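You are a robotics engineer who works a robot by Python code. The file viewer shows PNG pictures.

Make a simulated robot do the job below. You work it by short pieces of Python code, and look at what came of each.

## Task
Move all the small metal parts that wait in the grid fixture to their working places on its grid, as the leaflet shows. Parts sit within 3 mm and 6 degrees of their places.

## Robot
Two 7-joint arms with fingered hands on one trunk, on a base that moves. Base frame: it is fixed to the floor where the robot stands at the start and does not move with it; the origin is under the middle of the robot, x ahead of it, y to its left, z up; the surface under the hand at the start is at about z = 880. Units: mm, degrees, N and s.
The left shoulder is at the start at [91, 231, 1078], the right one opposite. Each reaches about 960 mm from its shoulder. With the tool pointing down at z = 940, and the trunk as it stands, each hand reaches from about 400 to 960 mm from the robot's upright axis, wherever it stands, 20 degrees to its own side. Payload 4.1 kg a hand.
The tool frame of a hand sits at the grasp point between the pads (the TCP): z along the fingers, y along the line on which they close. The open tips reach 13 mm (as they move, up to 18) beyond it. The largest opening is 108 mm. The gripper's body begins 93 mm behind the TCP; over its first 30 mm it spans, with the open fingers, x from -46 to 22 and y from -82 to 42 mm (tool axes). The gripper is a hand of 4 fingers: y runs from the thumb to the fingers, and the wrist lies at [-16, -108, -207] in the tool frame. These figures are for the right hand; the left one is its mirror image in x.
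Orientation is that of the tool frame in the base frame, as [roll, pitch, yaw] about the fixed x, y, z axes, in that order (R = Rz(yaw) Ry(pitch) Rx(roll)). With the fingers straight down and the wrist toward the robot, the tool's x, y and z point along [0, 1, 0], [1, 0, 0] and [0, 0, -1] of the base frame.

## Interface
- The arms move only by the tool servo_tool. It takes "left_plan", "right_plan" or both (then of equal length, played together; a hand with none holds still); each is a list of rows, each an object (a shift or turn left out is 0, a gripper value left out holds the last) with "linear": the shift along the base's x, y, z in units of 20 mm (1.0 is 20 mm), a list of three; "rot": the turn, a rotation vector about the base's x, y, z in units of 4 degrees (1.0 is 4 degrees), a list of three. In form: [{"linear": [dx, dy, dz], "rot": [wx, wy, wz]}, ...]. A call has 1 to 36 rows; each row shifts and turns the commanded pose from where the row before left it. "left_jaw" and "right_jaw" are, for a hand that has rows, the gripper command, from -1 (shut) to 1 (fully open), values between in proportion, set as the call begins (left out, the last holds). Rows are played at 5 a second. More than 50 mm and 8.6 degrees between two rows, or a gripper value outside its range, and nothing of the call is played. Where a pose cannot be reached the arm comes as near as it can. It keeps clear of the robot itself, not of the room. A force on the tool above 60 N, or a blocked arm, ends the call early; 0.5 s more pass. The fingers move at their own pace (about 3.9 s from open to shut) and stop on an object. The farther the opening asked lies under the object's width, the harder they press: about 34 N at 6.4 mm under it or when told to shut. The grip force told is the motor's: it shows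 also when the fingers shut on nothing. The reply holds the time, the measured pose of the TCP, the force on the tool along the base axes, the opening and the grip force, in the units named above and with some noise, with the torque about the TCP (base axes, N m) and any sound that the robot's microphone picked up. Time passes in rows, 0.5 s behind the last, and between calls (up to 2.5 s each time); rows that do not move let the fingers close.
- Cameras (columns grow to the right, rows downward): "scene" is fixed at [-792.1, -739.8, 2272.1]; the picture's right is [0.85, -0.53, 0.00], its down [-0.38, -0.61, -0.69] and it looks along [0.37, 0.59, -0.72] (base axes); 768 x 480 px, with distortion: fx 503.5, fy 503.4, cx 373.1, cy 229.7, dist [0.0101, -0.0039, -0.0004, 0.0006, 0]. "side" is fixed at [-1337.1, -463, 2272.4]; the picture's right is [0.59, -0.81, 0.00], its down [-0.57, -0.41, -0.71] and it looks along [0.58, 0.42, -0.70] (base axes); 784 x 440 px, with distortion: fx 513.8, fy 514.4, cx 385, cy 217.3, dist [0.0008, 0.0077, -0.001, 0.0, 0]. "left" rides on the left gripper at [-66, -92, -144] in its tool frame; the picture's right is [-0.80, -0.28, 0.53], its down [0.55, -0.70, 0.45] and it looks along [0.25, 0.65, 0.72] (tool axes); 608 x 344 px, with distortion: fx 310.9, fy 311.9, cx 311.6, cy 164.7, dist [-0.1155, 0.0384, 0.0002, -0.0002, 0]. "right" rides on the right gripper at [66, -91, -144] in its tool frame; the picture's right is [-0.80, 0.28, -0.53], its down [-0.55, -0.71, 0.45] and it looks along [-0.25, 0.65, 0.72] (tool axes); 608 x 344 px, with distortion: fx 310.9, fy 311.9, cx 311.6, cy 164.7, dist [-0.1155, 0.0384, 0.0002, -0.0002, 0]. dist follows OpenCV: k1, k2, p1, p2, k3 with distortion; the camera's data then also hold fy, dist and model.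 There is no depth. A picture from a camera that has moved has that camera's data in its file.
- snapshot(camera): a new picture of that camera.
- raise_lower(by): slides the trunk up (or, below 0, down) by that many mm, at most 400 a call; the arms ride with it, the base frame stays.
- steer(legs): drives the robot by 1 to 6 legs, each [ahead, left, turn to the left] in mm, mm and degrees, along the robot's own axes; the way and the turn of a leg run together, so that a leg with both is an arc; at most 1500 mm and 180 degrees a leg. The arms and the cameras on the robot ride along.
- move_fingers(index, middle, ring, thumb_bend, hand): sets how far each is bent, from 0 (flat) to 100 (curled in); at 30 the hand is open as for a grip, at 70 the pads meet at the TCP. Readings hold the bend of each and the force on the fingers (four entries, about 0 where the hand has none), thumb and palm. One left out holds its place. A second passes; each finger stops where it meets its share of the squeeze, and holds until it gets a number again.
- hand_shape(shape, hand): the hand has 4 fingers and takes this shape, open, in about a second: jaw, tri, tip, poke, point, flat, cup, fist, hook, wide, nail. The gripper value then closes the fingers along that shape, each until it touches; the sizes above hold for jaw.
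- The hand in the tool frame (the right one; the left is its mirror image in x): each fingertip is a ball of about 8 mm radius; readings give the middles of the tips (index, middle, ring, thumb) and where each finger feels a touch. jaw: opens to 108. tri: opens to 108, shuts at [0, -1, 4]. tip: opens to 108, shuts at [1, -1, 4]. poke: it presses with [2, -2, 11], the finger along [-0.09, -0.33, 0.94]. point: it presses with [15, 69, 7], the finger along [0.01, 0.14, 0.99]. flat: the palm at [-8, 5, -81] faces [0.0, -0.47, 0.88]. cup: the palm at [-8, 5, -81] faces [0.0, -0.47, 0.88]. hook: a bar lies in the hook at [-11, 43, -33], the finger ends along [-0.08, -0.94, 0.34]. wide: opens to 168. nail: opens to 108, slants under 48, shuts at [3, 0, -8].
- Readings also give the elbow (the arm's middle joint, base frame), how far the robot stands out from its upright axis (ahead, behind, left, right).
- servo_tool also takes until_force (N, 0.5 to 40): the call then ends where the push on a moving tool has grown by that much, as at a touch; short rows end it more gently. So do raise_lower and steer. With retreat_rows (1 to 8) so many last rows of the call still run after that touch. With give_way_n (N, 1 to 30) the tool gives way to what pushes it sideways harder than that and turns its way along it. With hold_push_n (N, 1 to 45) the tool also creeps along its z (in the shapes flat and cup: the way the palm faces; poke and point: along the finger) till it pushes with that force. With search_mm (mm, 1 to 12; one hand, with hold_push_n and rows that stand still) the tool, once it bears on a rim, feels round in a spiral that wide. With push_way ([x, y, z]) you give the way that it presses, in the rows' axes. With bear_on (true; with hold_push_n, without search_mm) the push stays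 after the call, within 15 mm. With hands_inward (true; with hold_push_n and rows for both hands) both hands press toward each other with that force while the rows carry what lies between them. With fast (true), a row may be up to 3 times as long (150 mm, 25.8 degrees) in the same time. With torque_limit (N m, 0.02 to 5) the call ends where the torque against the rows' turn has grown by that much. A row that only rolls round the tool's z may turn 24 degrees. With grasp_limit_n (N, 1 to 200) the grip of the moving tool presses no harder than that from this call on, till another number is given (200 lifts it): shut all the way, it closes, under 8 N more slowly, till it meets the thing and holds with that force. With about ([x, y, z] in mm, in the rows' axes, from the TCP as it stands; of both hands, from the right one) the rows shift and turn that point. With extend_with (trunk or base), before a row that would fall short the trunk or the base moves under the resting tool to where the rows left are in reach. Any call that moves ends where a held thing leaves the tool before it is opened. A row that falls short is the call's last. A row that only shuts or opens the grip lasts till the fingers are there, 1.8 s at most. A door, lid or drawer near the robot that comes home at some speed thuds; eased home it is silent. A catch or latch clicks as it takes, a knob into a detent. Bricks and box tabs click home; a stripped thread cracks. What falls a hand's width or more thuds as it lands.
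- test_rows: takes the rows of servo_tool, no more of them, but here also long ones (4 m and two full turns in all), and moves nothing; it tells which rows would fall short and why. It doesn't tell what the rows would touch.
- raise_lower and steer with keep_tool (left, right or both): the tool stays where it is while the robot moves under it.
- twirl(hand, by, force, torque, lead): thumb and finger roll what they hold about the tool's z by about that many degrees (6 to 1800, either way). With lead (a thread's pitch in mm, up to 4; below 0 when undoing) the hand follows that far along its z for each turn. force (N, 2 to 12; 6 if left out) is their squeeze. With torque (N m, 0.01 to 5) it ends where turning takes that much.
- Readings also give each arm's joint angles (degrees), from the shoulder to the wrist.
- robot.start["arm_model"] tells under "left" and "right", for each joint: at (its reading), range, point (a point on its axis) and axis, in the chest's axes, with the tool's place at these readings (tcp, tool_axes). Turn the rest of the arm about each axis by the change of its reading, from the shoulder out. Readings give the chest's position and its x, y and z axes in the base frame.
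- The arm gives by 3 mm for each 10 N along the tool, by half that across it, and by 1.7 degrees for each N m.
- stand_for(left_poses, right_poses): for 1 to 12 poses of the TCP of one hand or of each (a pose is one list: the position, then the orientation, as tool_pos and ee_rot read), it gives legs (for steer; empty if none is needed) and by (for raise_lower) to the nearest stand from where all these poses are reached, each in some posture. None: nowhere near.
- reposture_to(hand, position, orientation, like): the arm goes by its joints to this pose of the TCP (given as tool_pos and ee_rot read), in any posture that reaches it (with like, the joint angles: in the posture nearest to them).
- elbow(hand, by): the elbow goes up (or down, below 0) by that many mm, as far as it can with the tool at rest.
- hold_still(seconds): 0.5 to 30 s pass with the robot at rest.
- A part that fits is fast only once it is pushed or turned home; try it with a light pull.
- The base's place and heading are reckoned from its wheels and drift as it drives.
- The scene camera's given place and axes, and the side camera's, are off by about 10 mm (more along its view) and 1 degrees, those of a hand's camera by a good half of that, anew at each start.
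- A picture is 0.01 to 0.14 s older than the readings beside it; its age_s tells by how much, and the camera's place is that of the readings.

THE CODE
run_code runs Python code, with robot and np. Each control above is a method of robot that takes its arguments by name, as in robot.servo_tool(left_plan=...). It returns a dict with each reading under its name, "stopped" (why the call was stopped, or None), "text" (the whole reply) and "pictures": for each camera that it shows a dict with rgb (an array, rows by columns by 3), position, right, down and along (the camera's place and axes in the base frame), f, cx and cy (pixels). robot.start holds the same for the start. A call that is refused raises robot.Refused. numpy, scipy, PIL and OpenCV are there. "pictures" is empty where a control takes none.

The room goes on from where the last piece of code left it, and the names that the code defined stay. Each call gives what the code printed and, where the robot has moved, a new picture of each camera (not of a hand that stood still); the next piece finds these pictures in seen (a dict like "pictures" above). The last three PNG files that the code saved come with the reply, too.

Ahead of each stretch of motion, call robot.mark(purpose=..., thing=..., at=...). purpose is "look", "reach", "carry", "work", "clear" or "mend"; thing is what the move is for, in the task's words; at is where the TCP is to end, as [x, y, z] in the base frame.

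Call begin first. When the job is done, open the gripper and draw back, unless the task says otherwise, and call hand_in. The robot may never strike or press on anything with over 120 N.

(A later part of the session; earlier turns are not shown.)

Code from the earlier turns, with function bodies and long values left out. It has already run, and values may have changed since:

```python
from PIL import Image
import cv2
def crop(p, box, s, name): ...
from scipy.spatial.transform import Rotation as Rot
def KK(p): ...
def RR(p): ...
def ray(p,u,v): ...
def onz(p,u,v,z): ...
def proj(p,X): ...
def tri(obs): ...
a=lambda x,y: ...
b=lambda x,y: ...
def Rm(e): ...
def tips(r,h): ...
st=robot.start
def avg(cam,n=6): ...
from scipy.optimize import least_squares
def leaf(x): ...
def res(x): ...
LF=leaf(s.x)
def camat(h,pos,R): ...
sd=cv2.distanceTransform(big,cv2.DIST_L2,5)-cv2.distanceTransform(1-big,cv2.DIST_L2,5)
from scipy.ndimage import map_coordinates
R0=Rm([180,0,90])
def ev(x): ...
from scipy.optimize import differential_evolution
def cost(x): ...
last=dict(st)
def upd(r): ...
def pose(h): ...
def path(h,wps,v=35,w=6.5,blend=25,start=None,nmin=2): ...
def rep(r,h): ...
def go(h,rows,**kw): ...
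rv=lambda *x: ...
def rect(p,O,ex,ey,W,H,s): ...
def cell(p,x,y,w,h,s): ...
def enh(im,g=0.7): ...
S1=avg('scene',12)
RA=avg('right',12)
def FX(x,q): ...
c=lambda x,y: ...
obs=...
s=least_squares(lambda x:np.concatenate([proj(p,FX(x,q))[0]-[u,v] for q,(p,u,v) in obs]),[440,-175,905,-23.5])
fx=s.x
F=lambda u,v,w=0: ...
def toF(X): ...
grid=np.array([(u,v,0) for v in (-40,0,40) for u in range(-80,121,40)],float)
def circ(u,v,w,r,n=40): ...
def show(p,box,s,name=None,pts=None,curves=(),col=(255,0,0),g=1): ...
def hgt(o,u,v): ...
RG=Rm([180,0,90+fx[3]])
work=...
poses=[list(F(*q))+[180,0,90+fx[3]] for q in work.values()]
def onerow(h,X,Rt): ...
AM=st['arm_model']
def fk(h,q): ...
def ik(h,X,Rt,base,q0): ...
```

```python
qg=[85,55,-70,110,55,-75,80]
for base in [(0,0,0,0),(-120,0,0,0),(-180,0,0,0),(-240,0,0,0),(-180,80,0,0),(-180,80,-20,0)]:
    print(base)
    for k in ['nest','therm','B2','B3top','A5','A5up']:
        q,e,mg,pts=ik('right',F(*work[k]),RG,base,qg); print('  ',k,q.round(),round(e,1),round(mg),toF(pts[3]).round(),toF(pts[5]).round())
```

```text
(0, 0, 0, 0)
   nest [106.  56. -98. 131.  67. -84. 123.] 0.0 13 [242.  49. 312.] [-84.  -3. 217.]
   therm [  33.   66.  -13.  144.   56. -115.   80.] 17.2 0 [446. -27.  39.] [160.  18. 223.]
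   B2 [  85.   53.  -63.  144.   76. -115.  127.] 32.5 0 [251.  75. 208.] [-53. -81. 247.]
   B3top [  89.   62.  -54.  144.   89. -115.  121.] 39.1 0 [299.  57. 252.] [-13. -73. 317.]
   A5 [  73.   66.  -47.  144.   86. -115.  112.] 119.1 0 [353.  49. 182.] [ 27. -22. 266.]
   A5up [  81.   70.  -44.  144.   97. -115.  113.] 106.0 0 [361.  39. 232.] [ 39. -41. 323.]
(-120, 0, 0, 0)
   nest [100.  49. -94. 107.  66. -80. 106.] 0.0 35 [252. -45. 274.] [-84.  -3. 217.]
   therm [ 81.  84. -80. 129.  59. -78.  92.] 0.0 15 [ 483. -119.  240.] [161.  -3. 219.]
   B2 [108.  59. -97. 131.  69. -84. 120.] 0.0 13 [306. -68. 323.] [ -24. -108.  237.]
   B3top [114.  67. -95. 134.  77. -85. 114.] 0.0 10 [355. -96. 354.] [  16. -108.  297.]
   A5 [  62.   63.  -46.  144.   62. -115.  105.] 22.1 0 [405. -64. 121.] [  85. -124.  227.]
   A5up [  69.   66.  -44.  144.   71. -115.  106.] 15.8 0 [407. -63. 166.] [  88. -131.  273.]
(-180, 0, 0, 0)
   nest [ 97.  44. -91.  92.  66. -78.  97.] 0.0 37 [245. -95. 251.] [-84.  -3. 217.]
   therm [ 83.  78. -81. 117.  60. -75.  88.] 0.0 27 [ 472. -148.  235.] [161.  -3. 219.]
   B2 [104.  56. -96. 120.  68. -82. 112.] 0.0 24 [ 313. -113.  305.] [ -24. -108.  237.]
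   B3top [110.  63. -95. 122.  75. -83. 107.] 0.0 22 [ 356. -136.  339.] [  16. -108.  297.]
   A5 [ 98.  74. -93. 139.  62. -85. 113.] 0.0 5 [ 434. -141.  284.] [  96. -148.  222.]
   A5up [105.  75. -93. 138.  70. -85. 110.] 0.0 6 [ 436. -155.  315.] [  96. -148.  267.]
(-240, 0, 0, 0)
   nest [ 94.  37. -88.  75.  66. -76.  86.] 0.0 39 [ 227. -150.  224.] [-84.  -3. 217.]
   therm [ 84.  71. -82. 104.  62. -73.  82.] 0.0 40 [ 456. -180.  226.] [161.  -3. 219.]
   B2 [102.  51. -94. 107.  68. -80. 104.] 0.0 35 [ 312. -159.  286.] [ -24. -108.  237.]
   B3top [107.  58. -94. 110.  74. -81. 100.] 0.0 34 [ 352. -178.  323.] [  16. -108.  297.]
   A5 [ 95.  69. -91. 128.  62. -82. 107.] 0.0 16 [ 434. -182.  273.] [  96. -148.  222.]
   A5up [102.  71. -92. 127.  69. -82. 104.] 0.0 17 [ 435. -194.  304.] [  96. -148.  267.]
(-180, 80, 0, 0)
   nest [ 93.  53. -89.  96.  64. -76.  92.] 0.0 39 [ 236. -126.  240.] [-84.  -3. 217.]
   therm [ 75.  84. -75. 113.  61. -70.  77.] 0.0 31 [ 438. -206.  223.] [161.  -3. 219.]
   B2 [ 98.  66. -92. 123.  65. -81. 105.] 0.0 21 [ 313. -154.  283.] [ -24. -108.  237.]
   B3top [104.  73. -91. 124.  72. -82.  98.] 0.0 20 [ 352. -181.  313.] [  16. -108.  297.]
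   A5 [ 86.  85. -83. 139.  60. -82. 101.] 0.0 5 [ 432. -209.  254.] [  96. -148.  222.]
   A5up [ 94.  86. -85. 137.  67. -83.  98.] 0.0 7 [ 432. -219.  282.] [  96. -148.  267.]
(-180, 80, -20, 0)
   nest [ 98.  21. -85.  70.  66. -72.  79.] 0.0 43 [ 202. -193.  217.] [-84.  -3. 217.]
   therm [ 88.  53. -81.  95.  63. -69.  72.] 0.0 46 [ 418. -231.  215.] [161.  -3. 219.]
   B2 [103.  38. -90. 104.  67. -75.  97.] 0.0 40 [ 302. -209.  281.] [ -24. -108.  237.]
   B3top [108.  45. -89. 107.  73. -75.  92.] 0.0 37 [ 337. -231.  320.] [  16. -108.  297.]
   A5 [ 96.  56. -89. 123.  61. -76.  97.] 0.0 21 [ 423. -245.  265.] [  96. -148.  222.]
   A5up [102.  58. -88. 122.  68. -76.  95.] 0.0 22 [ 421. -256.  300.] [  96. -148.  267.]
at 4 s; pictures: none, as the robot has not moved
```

```python
base=(-238,-4,0,0)
W=FX(fx,[(-125,105,0),(-100,130,20),(-100,105,70),(-50,105,95),(170,105,0),(145,105,60),(-50,0,0),(-40,0,110),(40,0,110),(80,-50,0),(80,-40,60),(0,-25,0),(-95,45,0)])
LS=np.array([(-8,62,4,12),(28,62,0,12),(7,-62,2,12),(10,50,-50,35),(5,-50,-60,30),(12,-10,-100,50),(16,-60,-150,50),(16,-108,-207,65),(-66,-92,-144,30)],float)
RS=np.vstack([np.c_[F(q[0],q[1],w)+(LS[:,:3]*[-1,1,1])@RG.T,LS[:,3]] for q in work.values() for w in (10,60,110)])
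def ev2(x):
    R=rv(*x[3:])@R0; p=camat('left',x[:3],R);p['cx']+=7;p['cy']+=6.5
    if ((W-p['position'])@p['along']).min()<60: return None
    uv=np.clip(proj(p,W),-590,1200); m=map_coordinates(sd,[uv[:,1]+600,uv[:,0]+600],order=1,mode='nearest')
    Q=x[:3]+LS[:,:3]@R.T; q=Q-LF['BR']
    dl=(np.linalg.norm(q-np.outer(np.clip(q@LF['l'],0,420),LF['l'])-np.outer(np.clip(q@LF['up'],0,300),LF['up']),axis=1)-LS[:,3]).min()
    dt=(Q[:,2]-LS[:,3]-910).min(); dr=(np.linalg.norm(Q[:,None]-RS[None,:,:3],axis=2)-LS[:,3:4]-RS[None,:,3]).min()
    cf=toF(p['position']); d=np.linalg.norm(cf); el=np.degrees(np.arcsin(cf[2]/d))
    return m,dl,dt,dr,d,el,cf,R
def cost2(x):
    e=ev2(x)
    if e is None: return 1e6
    m,dl,dt,dr,d,el,cf,R=e
    return d+np.sum(np.maximum(0,6-m)**2)*.3+max(0,50-dl)**2+max(0,30-dt)**2+max(0,55-dr)**2+max(0,el-20)**2*.6+np.sum(x[3:]**2)*3e-3
s=differential_evolution(cost2,[(200,600),(-150,250),(930,1150),(-70,70),(-80,20),(-120,20)],maxiter=150,popsize=12,seed=1,tol=1e-4)
e=ev2(s.x); print(s.x,s.fun,e[:-1]); xo=s.x; print(toF(xo[:3]))
for q0 in (last['left_joint angles'],[40,40,-30,100,40,-40,40]):
    q,er,mg,pts=ik('left',xo[:3],e[-1],base,q0); print(q,er,mg,toF(pts[3]),toF(pts[5]))
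```

```text
[281.65  19.11 999.39  15.4  -60.08 -19.32] 394.4453535865191 (array([144.07, 143.04, 110.59, 121.03,   5.73,   5.61, 115.88, 106.57,  47.94,  14.34,  26.36,  82.37, 140.35], dtype=float32), np.float64(257.97084388273606), np.float64(29.622320256253715), np.float64(54.36309352795725), np.float64(381.1688698745751), np.float64(8.832354568384963), array([  -5.22, -376.61,   58.53]))
[-106.39 -225.25   88.21]
[ 29.19   4.97 -49.55 138.75 -41.37 -80.93  14.64] 0.006737087600323292 5.248976274146003 [-200.93 -532.07 -184.98] [ -57.39 -453.43  106.03]
[ 29.19   4.97 -49.55 138.75 -41.37 -80.93  14.64] 0.006737060012312642 5.249008629226353 [-200.92 -532.07 -184.98] [ -57.39 -453.43  106.03]
at 4 s; pictures: none, as the robot has not moved
```

```python
def cost3(x):
    e=ev2(x)
    if e is None: return 1e6
    cf=e[6]; az=np.degrees(np.arctan2(-cf[0],-cf[1]))
    return cost2(x)+max(0,AZ-az)**2+max(0,14-e[5])**2*2+np.sum(x[3:]**2)*3e-3
sol={}
for AZ in (25,40):
    s=differential_evolution(cost3,[(200,600),(-150,250),(930,1150),(-70,70),(-80,20),(-120,20)],maxiter=150,popsize=12,seed=1,tol=1e-4)
    e=ev2(s.x); print(s.x,s.fun,e[:-1]); print(toF(s.x[:3])); sol[AZ]=s.x
    for q0 in (last['left_joint angles'],[60,50,-70,100,40,-70,40]):
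        q,er,mg,pts=ik('left',s.x[:3],e[-1],base,q0); print(q,er,mg,toF(pts[3]),toF(pts[5]))
```

```text
[427.5   79.74 989.42 -11.45 -34.79 -39.53] 398.6466962522297 (array([ 72.31,  67.75,  60.28,  84.69,  48.74,  23.01, 134.74,  51.2 ,   5.78,   5.52,  12.24,  83.59, 108.09], dtype=float32), np.float64(92.68186140951791), np.float64(29.654110558140474), np.float64(54.51850733984587), np.float64(379.0347994312492), np.float64(21.709267060128145), array([-201.97, -288.47,  140.2 ]))
[-220.16 -115.68   78.24]
[ 67.76  66.1  -66.88 122.44  24.16 -32.49  66.87] 0.0014686602860917628 21.5566241634495 [-493.73 -584.93  146.03] [-294.39 -311.48  182.84]
[ 70.91  67.36 -71.47 121.94  20.88 -30.42  71.68] 0.001339410836312572 22.056830083060575 [-494.12 -585.92  161.88] [-294.39 -311.48  182.84]
[439.86  90.35 989.13 -13.54 -33.51 -41.68] 409.65946366275074 (array([ 72.97,  68.56,  63.73,  82.63,  52.77,  26.59, 130.38,  47.48,   5.67,   5.92,  14.04,  80.12, 110.81], dtype=float32), np.float64(83.93765371501291), np.float64(29.620809359840905), np.float64(54.58117785191766), np.float64(388.0487600594428), np.float64(21.659913773361126), array([-226.19, -280.9 ,  143.23]))
[-234.83 -108.59   77.95]
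[ 66.02  66.16 -63.37 119.65  34.5  -28.31  56.99] 0.002629451569259882 24.35213773800244 [-494.87 -588.95  140.09] [-320.52 -298.81  184.06]
[ 69.63  67.71 -68.94 119.07  30.29 -25.38  62.85] 0.0009621592374421801 24.93198275914031 [-495.58 -590.28  158.38] [-320.52 -298.81  184.06]
at 4 s; pictures: none, as the robot has not moved
```

```python
robot.mark(purpose='reach',thing='small metal parts in the grid fixture',at=[241,-463,1188])
r=upd(robot.steer(legs=[[-240,0,0]])); rep(r,'left')
xo=sol[40]; Ro=rv(*xo[3:])@R0
rows=path('left',[(xo[:3],Ro)]); t=robot.test_rows(left_plan=rows)['text']; print(t)
if r['stopped'] is None and t.startswith('every'):
    robot.mark(purpose='look',thing='grid fixture',at=xo[:3].tolist())
    r=go('left',rows)
```

```text
t 6.5 stopped None
{'tool_pos': [270.4, 289.2, 1060.1], 'ee_rot': [165.3, 23.8, 78.7], 'force': [0.5, -0.1, 0.0], 'ft_torque': [-0.03, 0.02, 0.02], 'opening': 107.5, 'gripper_force': 0.0, 'shape': 'jaw', 'bend': [30.0, 30.0, 30.0, 30.0], 'finger forces': [0.0, 0.0, 0.0, 0.0, 0.0, 0.0], 'fingertips': [[-8.4, 61.8, 4.1], [10.3, 62.0, 3.6], [27.9, 62.2, -0.6], [6.8, -61.7, 1.8]], 'joint angles': [44.1, 113.9, -29.6, 140.7, 87.2, -32.0, 65.0], 'elbow': [-155.8, 591.0, 1210.2]}
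   robot x, y, heading: [-242.0, -0.6, 0.2]
   chest position: [-240.4, -1.7, 1052.4]
every row is in reach
left fingertips at the last pose, as now bent (base frame): [[474.0, 50.0, 1022.0], [487.0, 63.0, 1023.0], [498.0, 78.0, 1026.0], [411.0, 130.0, 953.0]]
t 9.6 stopped None
{'tool_pos': [441.1, 90.9, 990.4], 'ee_rot': [144.9, 0.2, 46.7], 'force': [0.9, 0.5, 0.2], 'ft_torque': [-0.01, -0.02, 0.0], 'opening': 107.5, 'gripper_force': 0.0, 'shape': 'jaw', 'bend': [30.0, 30.0, 30.0, 30.0], 'finger forces': [0.0, 0.0, 0.1, 0.0, 0.0, 0.1], 'fingertips': [[-8.4, 61.8, 4.1], [10.3, 62.0, 3.6], [27.9, 62.2, -0.6], [6.8, -61.7, 1.8]], 'joint angles': [56.5, 59.6, -47.0, 121.1, 43.7, -38.6, 42.0], 'elbow': [104.6, 511.2, 993.8]}
   left joints allow a turn about the tool's z of: [20.0, -130.0]
   robot x, y, heading: [-241.9, -0.6, 0.2]
   chest position: [-236.7, -0.2, 1051.9]
at 10 s; pictures: scene, right, left, side
```

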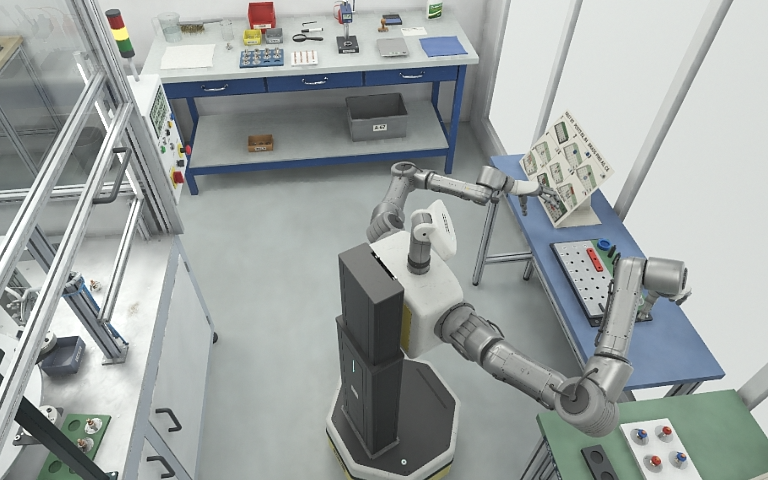

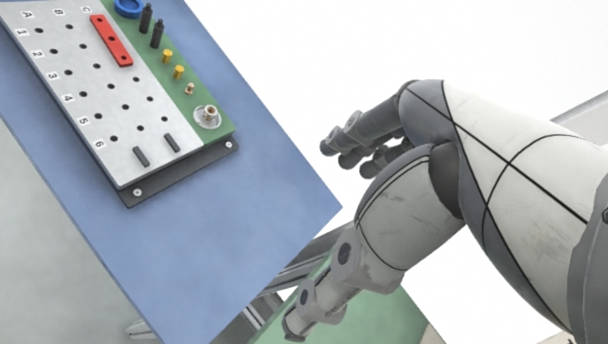

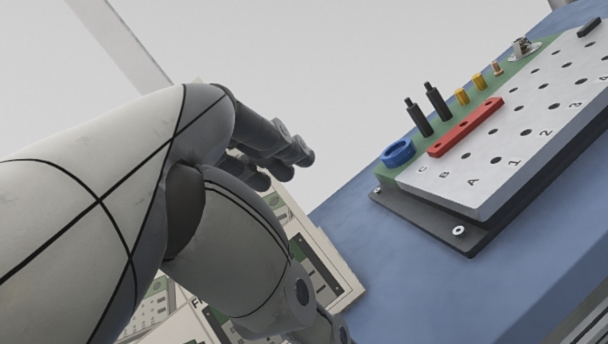

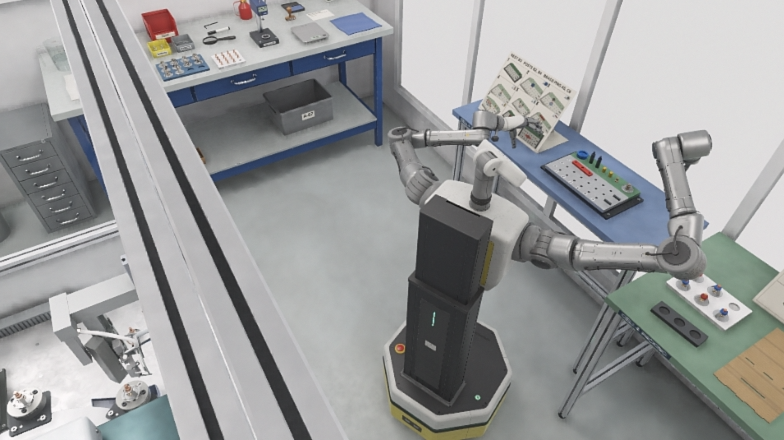

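```python
RB=avg('right',8); LB=avg('left',8)
print(np.array([robot.snapshot(camera='right')['pictures']['right']['position'] for i in range(4)]))
show(RB,(0,0,260,220),5,'a.png',FX(fx,grid))
show(LB,(358,0,608,260),5,'b.png',FX(fx,grid))
```

```text
[[ 148.2 -396.9 1332.6]
 [ 148.2 -396.9 1332.6]
 [ 148.2 -396.9 1332.6]
 [ 148.2 -396.9 1332.6]]
at 10 s; pictures: a.png, b.png
```

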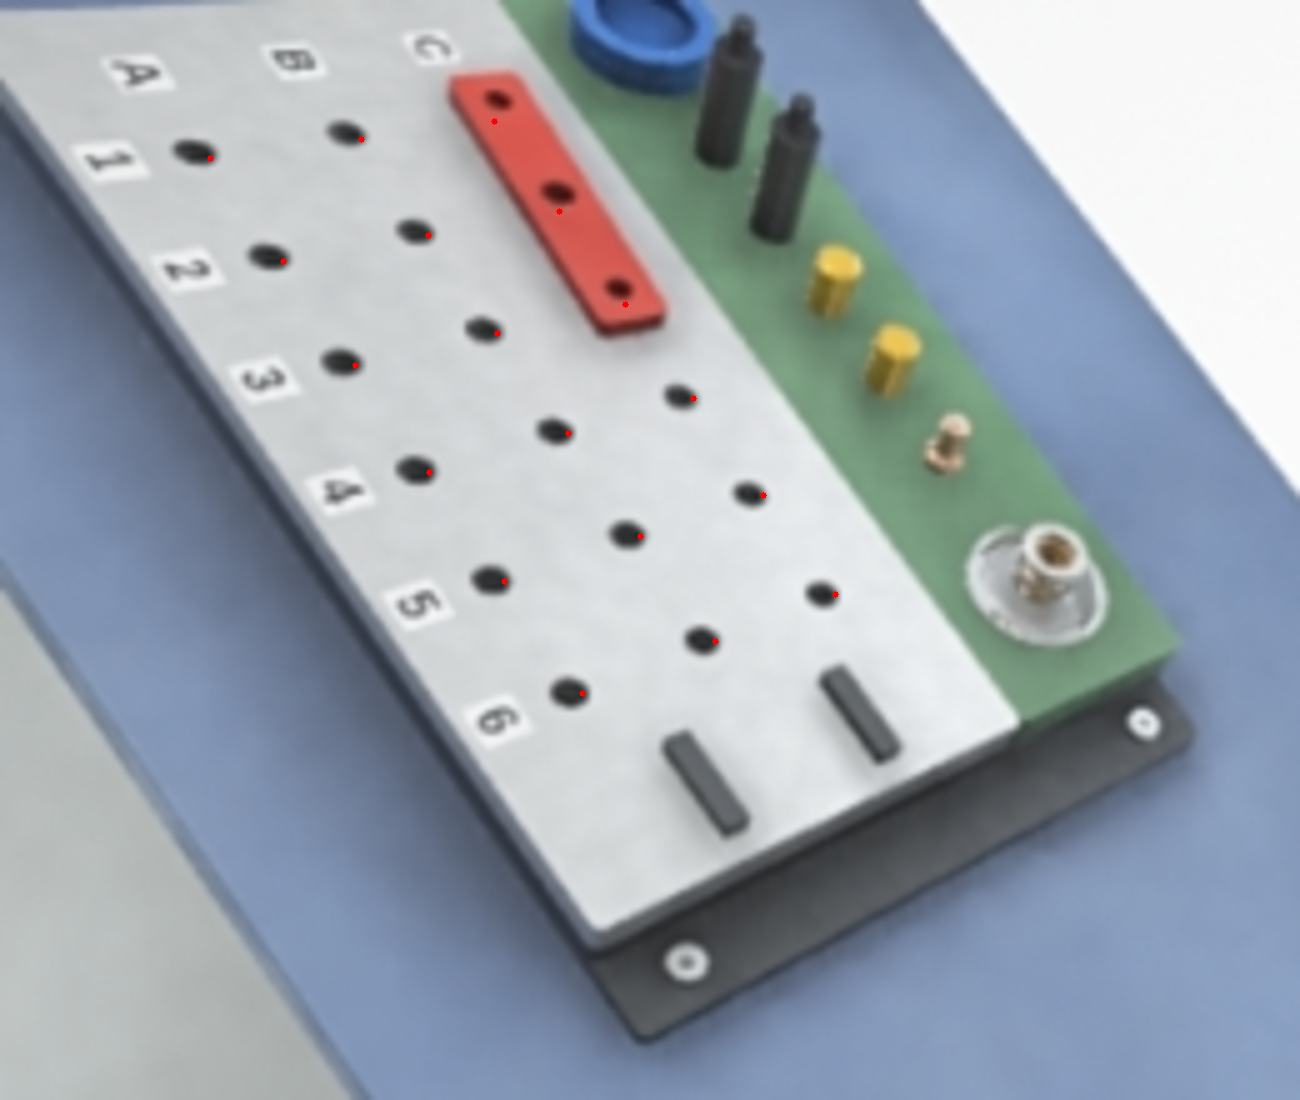

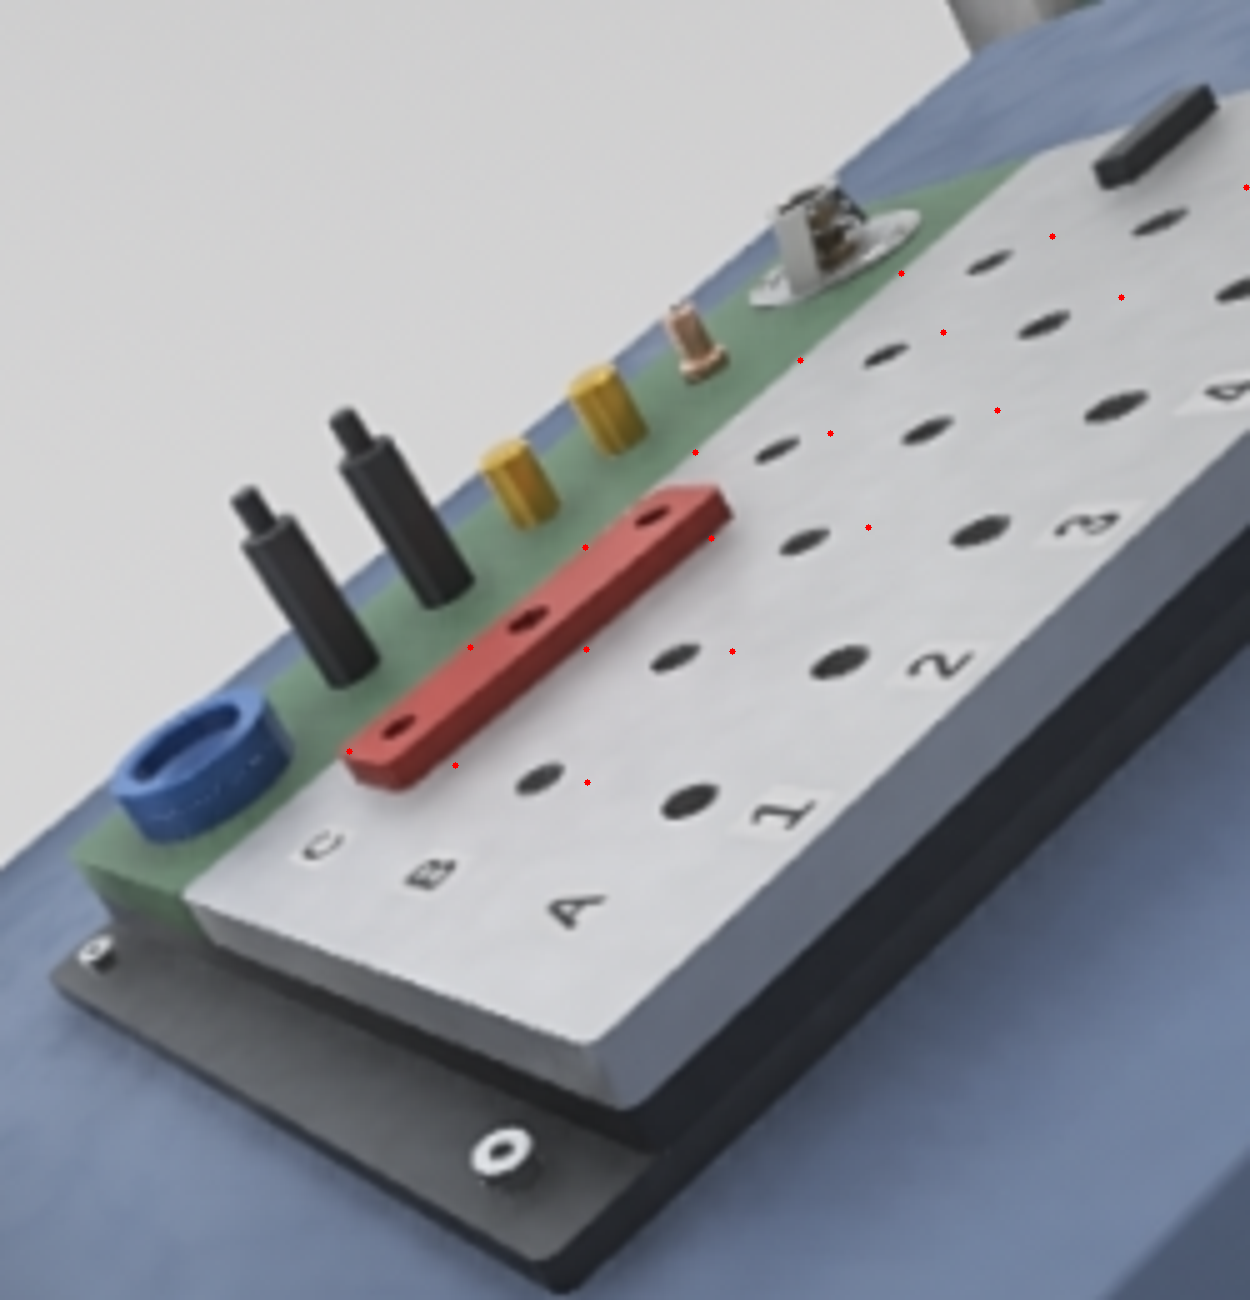

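```python
def Efix():
    yw=np.radians(fx[3]); return np.array([[np.sin(yw),-np.cos(yw),0],[np.cos(yw),np.sin(yw),0],[0,0,1]])
def setcam(p,pos,M):
    q=dict(p); q['position']=np.array(pos,float); q['right'],q['down'],q['along']=M; return q
def camF(p):
    M=Rot.from_matrix(RR(p)).as_matrix(); return setcam(p,toF(p['position']),M@Efix().T)
def pnp(p,X,uv,prior=1e-3):
    M0=RR(p);p0=p['position']
    f=lambda x:setcam(p,p0+x[:3],rv(*x[3:])@M0)
    s=least_squares(lambda x:np.r_[(proj(f(x),X)-uv).ravel(),x*prior*np.array([1,1,1,4,4,4])],np.zeros(6),loss='soft_l1',f_scale=0.2)
    q=f(s.x); q['res']=np.linalg.norm(proj(q,X)-uv,axis=1); q['X']=X;q['uv']=uv; return q
def holes(p,pts,win=9):
    X=[];uv=[];s=4
    for g in pts:
        cs=proj(p,g+np.array([[6,0,0],[-6,0,0],[0,6,0],[0,-6,0]]))
        d=(g-p['position']); 
        if d@p['along']<0.6*np.linalg.norm(d) or cs.min()<1 or cs[:,0].max()>606 or cs[:,1].max()>342: continue
        im=rect(p,g-[win,win,0],np.array([1,0,0]),np.array([0,1,0]),2*win,2*win,s).astype(float)[...,1]
        bg=np.percentile(im,70); lo=np.percentile(im[im>0],3)
        if bg-lo<45: continue
        n,lab,stt,cen=cv2.connectedComponentsWithStats((im<bg-0.4*(bg-lo)).astype(np.uint8))
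        for i in range(1,n):
            x,y,w,h,A=stt[i]
            if x>0 and y>0 and x+w<im.shape[1] and y+h<im.shape[0] and 50<A/s/s<135 and abs(w-h)<0.2*w and A>0.68*w*h:
                X.append(g);uv.append(proj(p,g-[win,win,0]+np.r_[cen[i]/s,0])[0]);break
    return np.array(X),np.array(uv)
free=[tuple(g) for g in grid if not(g[1]==40 and g[0]<=0)]
def locate(p,win=16,prior=1e-3):
    q=p
    for w in (win,9,9):
        X,uv=holes(q,np.array(free,float),w); q=pnp(p,X,uv,prior)
    return q
RBf=locate(camF(RB)); print(RBf['res'],RBf['position'],camF(RB)['position'])
q=pnp(camF(LB),np.array([(-80,-40,0),(-80,0,0),(40,-40,0),(120,0,0),(120,40,0),(40,40,0.)]),np.array([(690,800),(540,778),(1115,406),(1160,221),(990,262),(777,450)])/5+[358-.4,-.4])
LBf=locate(q); print(LBf['res'],LBf['position'],camF(LB)['position'])
a=lambda x,y:(RBf,(x+.5)/5-.5,(y+.5)/5-.5); b=lambda x,y:(LBf,358+(x+.5)/5-.5,(y+.5)/5-.5)
for k,pa,pb in [('bar1',(498,100),(398,727)),('bar2',(558,193),(527,619)),('bar3',(618,289),(652,515)),('post1',(743,23),(243,494)),('post2',(803,103),(342,415)),('br1',(839,263),(503,453)),('br2',(897,343),(592,379)),('cu',(956,422),(678,308)),('th',(1055,551),(808,197)),('corner',(1020,722),(1030,157))]:
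    print(k,tri([a(*pa),b(*pb)]))
def circ(u,v,w,r,n=48): t=np.linspace(0,2*np.pi,n); return np.c_[u+r*np.cos(t),v+r*np.sin(t),w+0*t]
cv=[circ(-100,105,0,24),circ(-100,105,16,24),circ(-100,105,16,16),circ(-15,105,0,7.5),circ(-15,105,46,7.5),circ(-15,105,57,4),circ(20,105,0,7.5),circ(20,105,20,7.5),circ(90,105,0,7),circ(90,105,3,7),circ(90,105,18,4.5),circ(145,105,1,24),circ(145,105,19,10),circ(0,0,0,5)]
show(RBf,(80,0,240,140),8,'a.png',None,cv)
show(LBf,(370,20,560,180),7,'b.png',None,cv)
```

```text
[0.03 0.04 0.04 0.07 0.07 0.07 0.01 0.11 0.06 0.02 0.02 0.01 0.03 0.07 0.03] [ 324.12 -182.63  428.09] [ 328.32 -181.66  421.42]
[0.05 0.12 0.05 0.13 0.13 0.11 0.11 0.06 0.02 0.09 0.09 0.04 0.03] [-229.61 -262.32  149.3 ] [-226.48 -280.82  143.22]
bar1 (array([-77.93,  44.16,   7.96]), [0.0, 0.0])
bar2 (array([-37.93,  42.34,   8.11]), [0.1, 0.1])
bar3 (array([ 2.05, 40.12,  8.12]), [0.3, 0.3])
post1 (array([-49.95, 104.6 ,  56.96]), [0.1, 0.1])
post2 (array([-14.63, 104.76,  56.79]), [0.0, 0.0])
br1 (array([ 20.27, 104.75,  20.54]), [0.0, 0.0])
br2 (array([ 55.38, 104.48,  20.46]), [0.0, 0.0])
cu (array([ 90.  , 104.1 ,  20.63]), [0.4, 0.4])
th (array([145.51, 103.91,  21.48]), [0.8, 0.8])
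corner (array([184.1 ,  70.65,  -0.33]), [0.8, 0.8])
at 10 s; pictures: a.png, b.png
```

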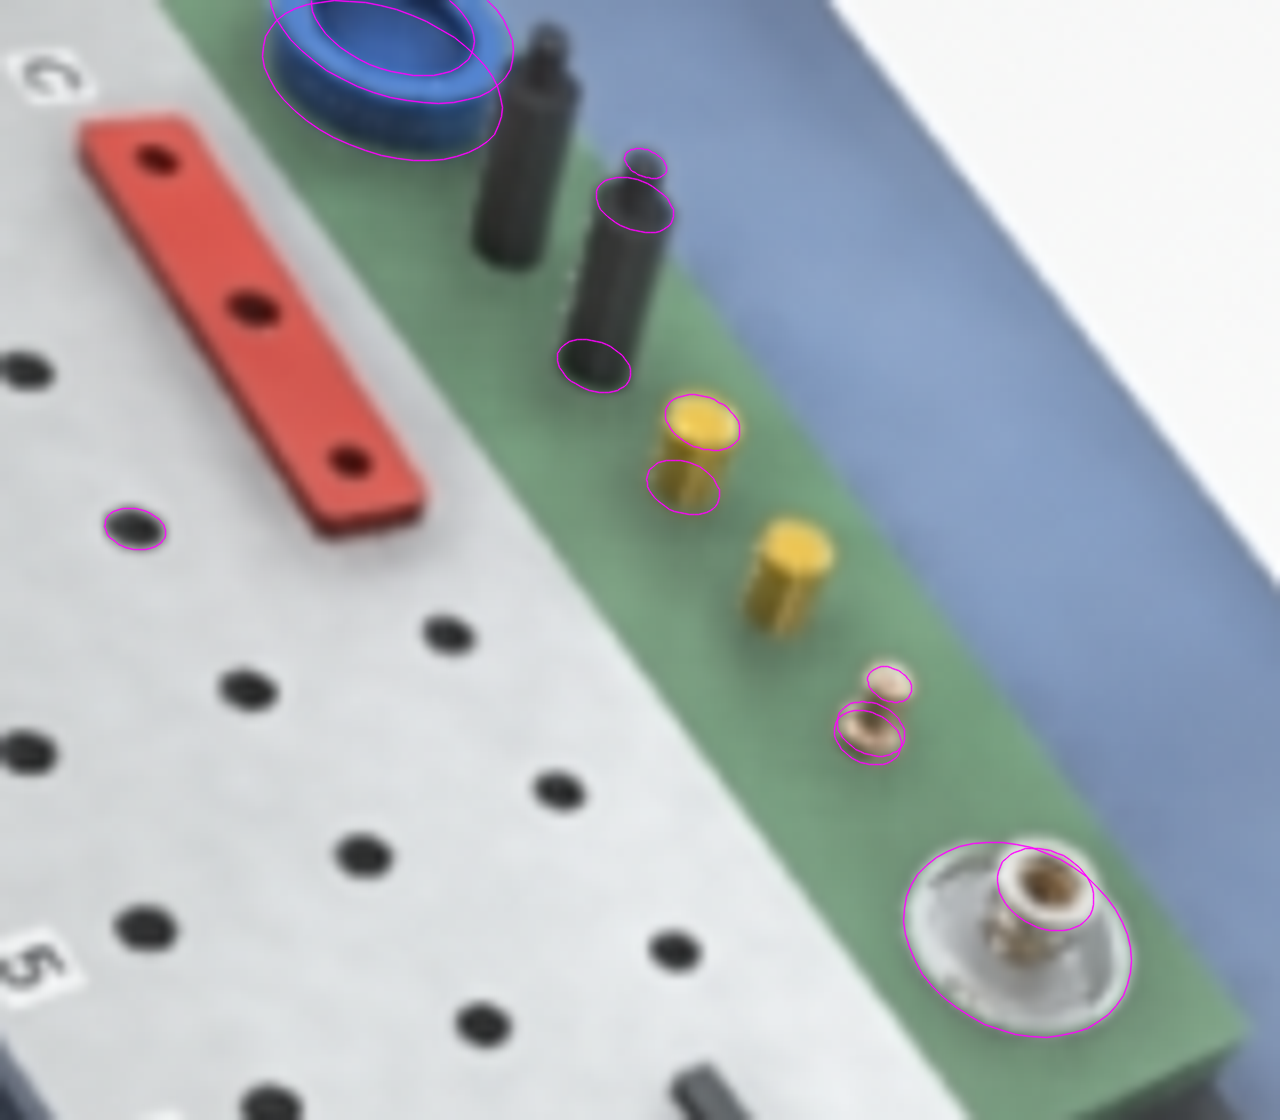

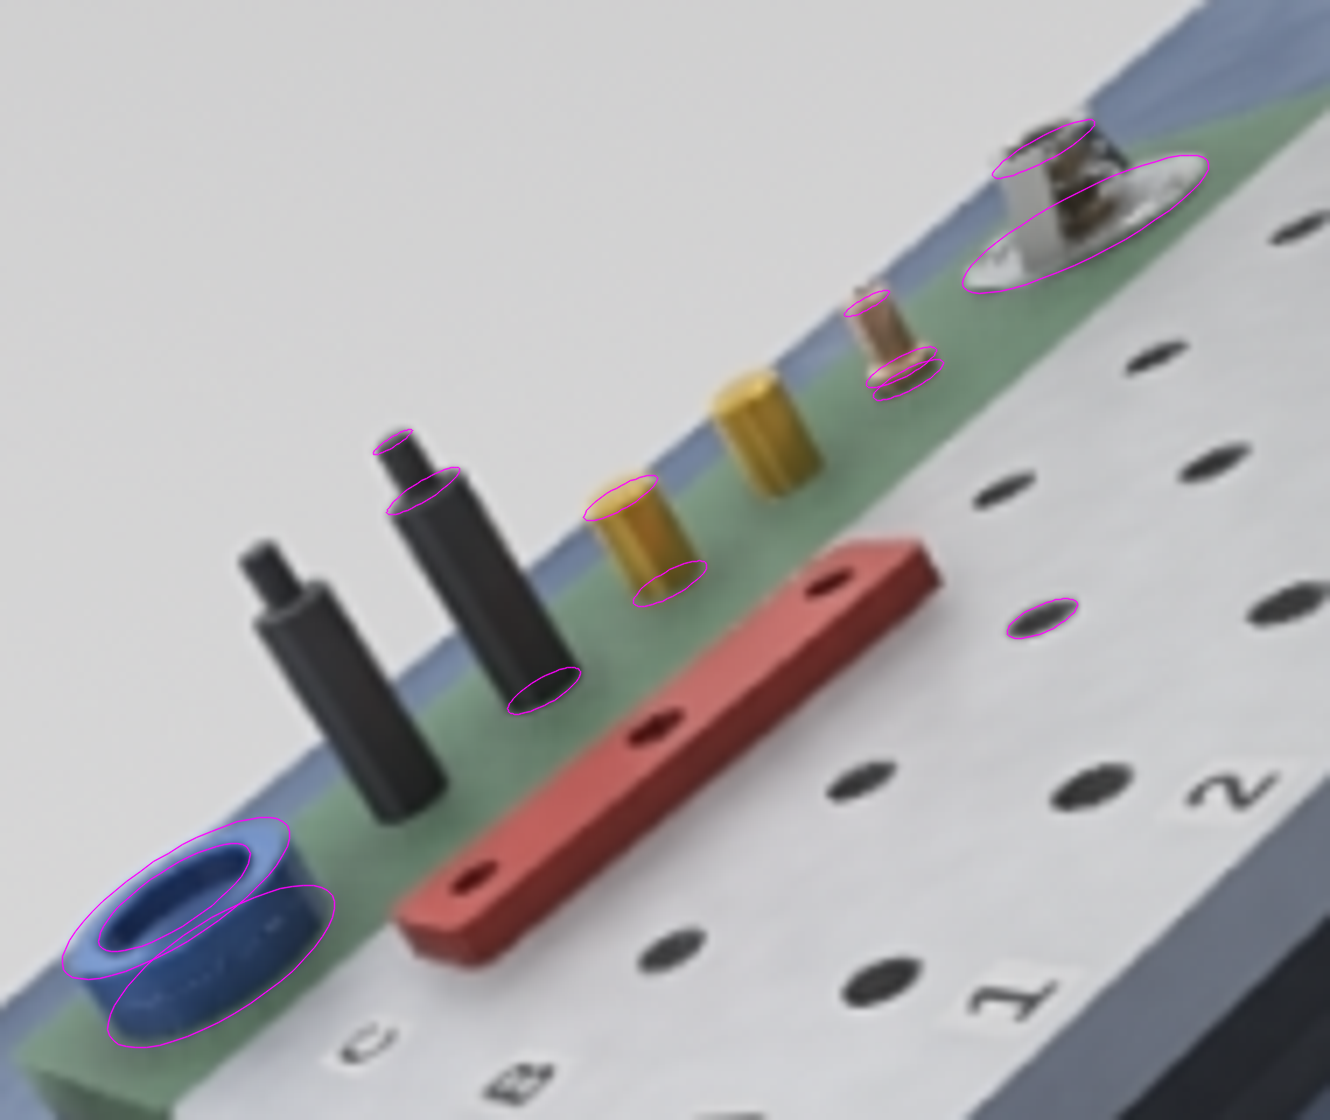

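```python
base=(-239,-1,0.2,0)
X1=F(-85,100,120)
q1,e,mg,pts=ik('right',X1,RG,base,qg); print(X1,q1,e,mg)
q0=np.array(last['right_joint angles'])
for t in np.linspace(0,1,9):
    p,R,pts,_=fk('right',q0+(q1-q0)*t); o=np.array([base[0],base[1],1052]); print(toF(p+o),toF(pts[3]+o),Rot.from_matrix(R).as_euler('xyz',degrees=True))
VIEWS=[(np.array(RB['position']),RR(RB),RBf)]
```

```text
[ 571.36 -130.25 1031.18] [105.41  40.61 -89.89  74.45  76.17 -78.68  81.32] 0.000844709650961596 36.318362570387436
[353.5  -78.13 280.81] [ 615.72 -399.55  330.48] [179.75   0.07  90.  ]
[367.18 -30.63 243.87] [ 625.22 -362.39  277.96] [-179.34  -11.74   82.63]
[347.59  16.01 197.72] [ 612.67 -315.23  234.13] [-174.95  -20.5    76.59]
[296.55  56.07 152.54] [ 579.11 -264.02  204.54] [-168.9   -25.08   71.54]
[222.65  84.44 115.76] [ 527.49 -215.63  192.5 ] [-163.59  -25.25   68.06]
[138.12  99.39  91.47] [ 462.17 -176.87  198.73] [-161.19  -21.63   66.63]
[ 54.77 103.66  81.86] [ 388.42 -153.49  221.36] [-162.9   -15.34   66.71]
[-19.46 102.71  89.75] [ 311.71 -149.46  256.36] [-169.12   -7.64   67.02]
[-82.22 100.71 120.  ] [ 237.11 -166.5   298.3 ] [180.    -0.    66.29]
at 10 s; pictures: none, as the robot has not moved
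```

```python
X1=F(-85,100,170)
q1,e,mg,pts=ik('right',X1,RG,base,qg)
robot.mark(purpose='reach',thing='nest',at=F(-100,105,14).tolist())
r=upd(robot.hand_shape(shape='tri',hand='right'))
r=upd(robot.reposture_to(hand='right',position=X1.tolist(),orientation=[180,0,90+fx[3]],like=q1.tolist())); rep(r,'right')
```

```text
t 14.4 stopped None
{'tool_pos': [572.1, -129.9, 1082.1], 'ee_rot': [-179.7, 0.1, 66.5], 'force': [-0.4, -0.8, 1.0], 'ft_torque': [-0.02, -0.02, 0.0], 'opening': 105.5, 'gripper_force': 0.1, 'shape': 'tri', 'bend': [30.0, 30.0, 95.0, 31.0], 'finger forces': [0.0, 0.0, 0.0, 0.1, 0.0, 0.1], 'fingertips': [[9.8, 60.5, 3.7], [-10.3, 61.8, 4.6], [-26.8, -8.8, -60.0], [-7.2, -60.3, 1.9]], 'joint angles': [109.2, 40.5, -87.6, 71.4, 78.8, -82.4, 77.4], 'elbow': [194.2, -312.3, 1232.2]}
   robot x, y, heading: [-241.9, -0.6, 0.2]
   chest position: [-236.2, -0.8, 1052.7]
at 14 s; pictures: scene, right, side
```

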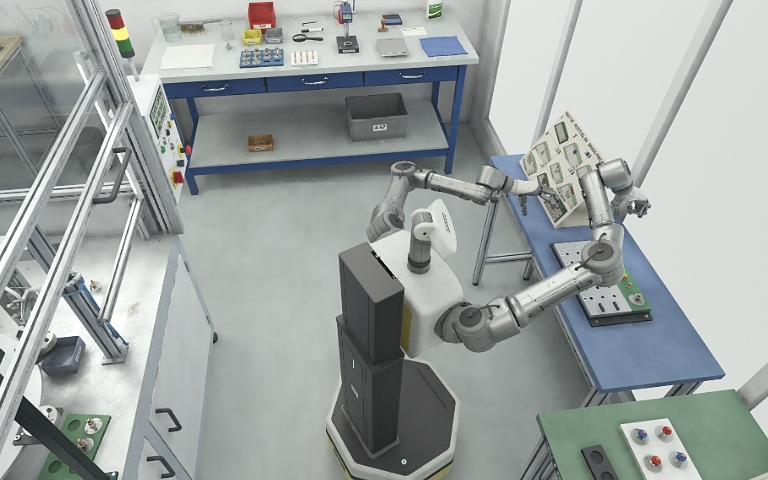

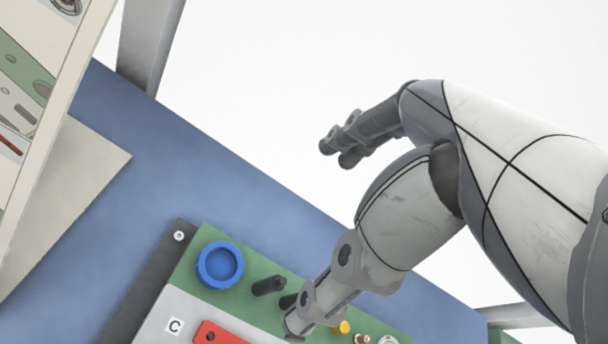

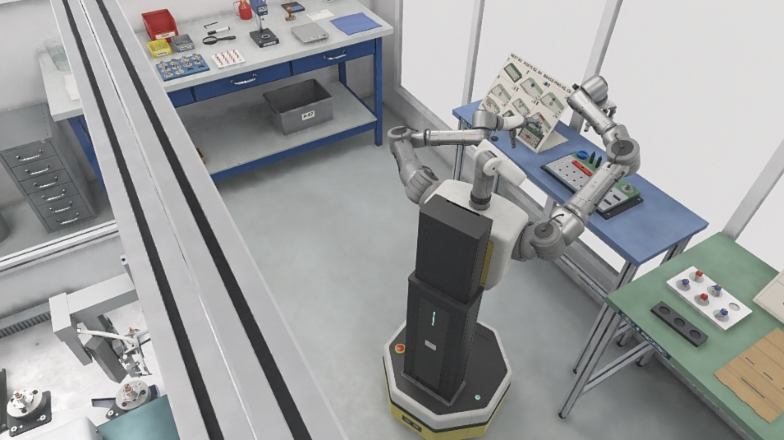

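```python
RC=avg('right',6); RCn=camF(RC)
show(RCn,(110,200,410,344),5,'a.png',np.array([(-135,140,0),(-135,70,0),(-50,104.7,57),(55,104.6,20.3),(-77.93,44.16,8),(90,105,20)]),[circ(-100,105,16,23),circ(-100,105,16,16)])
print(toF(pose('right')[0]))
```

```text
[-85.62 100.54 170.92]
at 14 s; pictures: a.png
```

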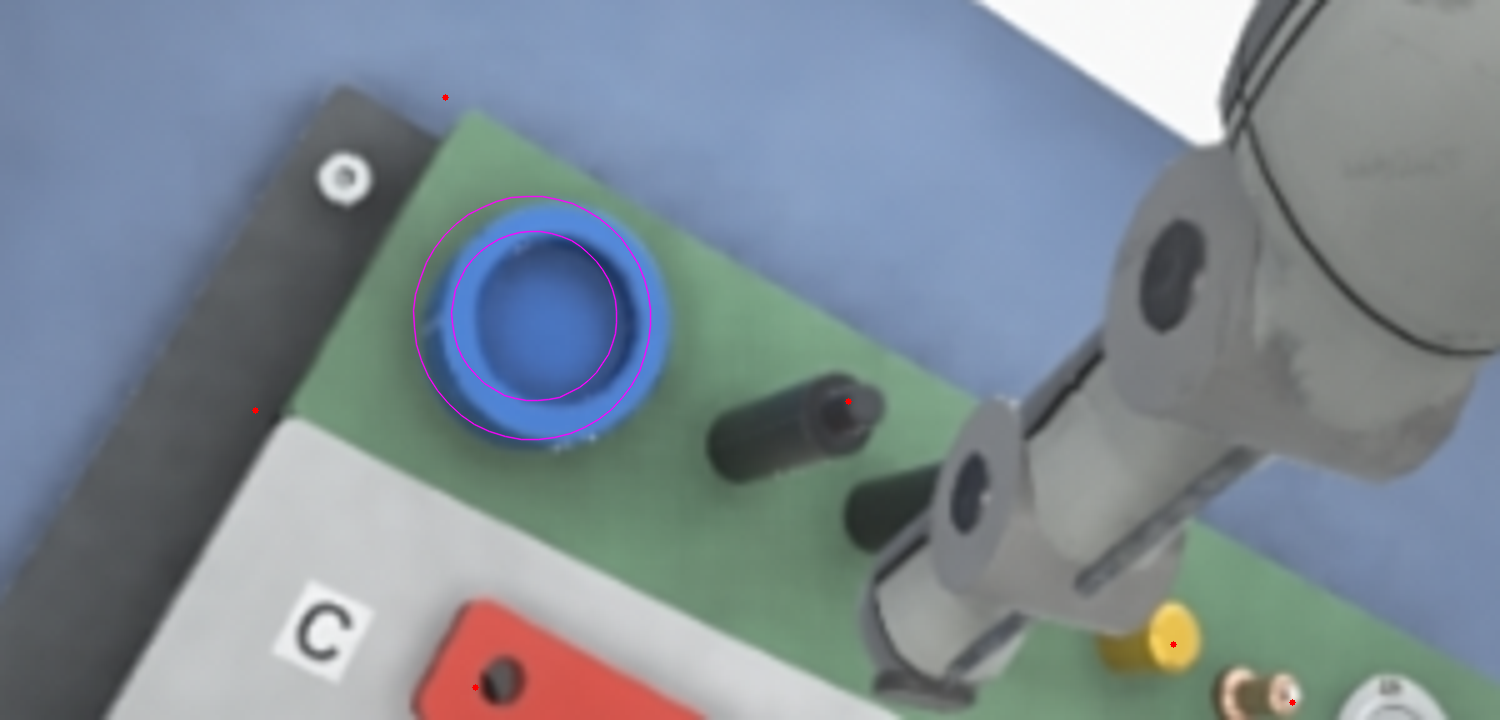

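```python
Xc=np.array([(-135,140,0),(-50,104.7,57),(55.2,104.6,20.3),(-77.93,44.16,8),(90,105,20),(-100,105,16)],float)
uvc=(np.array([(470,105),(861,408),(1174,636),(503,680),(1284,694),(556,320)])+.5)/5-.5+[110,200]
VIEWS=[(RB,RBf['X'],RBf['uv']),(RC,Xc,uvc)]
def adj(p,y): # mount correction in camera axes
    M=Rot.from_matrix(RR(p)).as_matrix(); return setcam(p,p['position']+M.T@y[:3],rv(*y[3:6])@M)
def ba():
    n=len(VIEWS)
    def f(x):
        r=[x[4:7]/5,x[7:10]/0.5]
        for i,(p,X,uv) in enumerate(VIEWS):
            e=x[10+6*i:16+6*i]; r+=[((proj(adj(p,x[4:10]+e),FX(x[:4],X))-uv)/0.3).ravel(),e[:3]/0.6,e[3:]/0.1]
        return np.concatenate(r)
    s=least_squares(f,np.r_[fx,np.zeros(6+6*n)]); print(s.x[:10],'\n',np.sqrt(np.diag(np.linalg.inv(s.jac.T@s.jac)))[:10],s.cost); return s.x
x=ba()
```

```text
[ 434.13 -171.33  902.71  -23.9    -3.89    4.47   -5.71    1.08   -0.37    0.21] 
 [3.85 3.44 5.09 0.25 4.04 4.55 4.12 0.21 0.19 0.2 ] 12.613983979628424
at 14 s; pictures: none, as the robot has not moved
```

```python
fx=np.array([438,-170,905,-23.9]); RG=Rm([180,0,90+fx[3]])
jw=lambda mm: mm/108*2-1
def gof(q,R=None,via=(),v=30,blend=20,nmin=2,extra=0,**kw):
    R=RG if R is None else R
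    rows=path('right',[(F(*w),R) for w in list(via)+[q]],v=v,blend=blend,nmin=nmin)+[{}]*extra
    r=go('right',rows,**kw); print('TCP in F',toF(pose('right')[0])); return r
r=gof((-100,105,42),jaw=jw(68))
def look(n=4):
    global Rn,Lf,Rraw
    Rraw=avg('right',n); Rn=camF(adj(Rraw,mount))
    l=avg('left',n); q=dict(Lf); q['rgb']=l['rgb']; Lf=locate(q,win=12,prior=0.05); print('left cam',Lf['position'],len(Lf['res']),Lf['res'].max())
mount=np.array([0,0,0,0.6,-0.2,0.2]); Lf=LBf
look()
Tp=toF(tips(last,'right'))
show(Rn,(150,100,450,344),4,'a.png',Tp,[circ(-100,105,16,23)])
show(Lf,(320,20,520,200),6,'b.png',Tp,[circ(-100,105,16,23)])
```

```text
t 16.0 stopped None
{'tool_pos': [572.9, -123.0, 945.4], 'ee_rot': [179.7, -0.1, 66.0], 'force': [-0.4, -0.1, -0.4], 'ft_torque': [-0.03, -0.02, 0.02], 'opening': 66.9, 'gripper_force': 0.1, 'shape': 'tri', 'bend': [45.0, 45.0, 95.0, 46.0], 'finger forces': [0.0, 0.0, 0.1, 0.0, 0.0, 0.1], 'fingertips': [[9.2, 42.0, 4.2], [-10.1, 41.9, 4.7], [-26.8, -6.6, -59.9], [-4.0, -40.2, 3.0]], 'joint angles': [99.8, 40.3, -92.2, 80.4, 69.6, -75.3, 89.9], 'elbow': [213.4, -329.0, 1169.2]}
   right joints allow a turn about the tool's z of: [50.0, -100.0]
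   robot x, y, heading: [-241.9, -0.6, 0.2]
   chest position: [-236.0, -0.8, 1052.7]
TCP in F [-97.62 104.29  40.4 ]
left cam [-231.55 -262.88  149.23] 13 0.11610820462919884
at 16 s; pictures: scene, right, side, a.png, b.png
```

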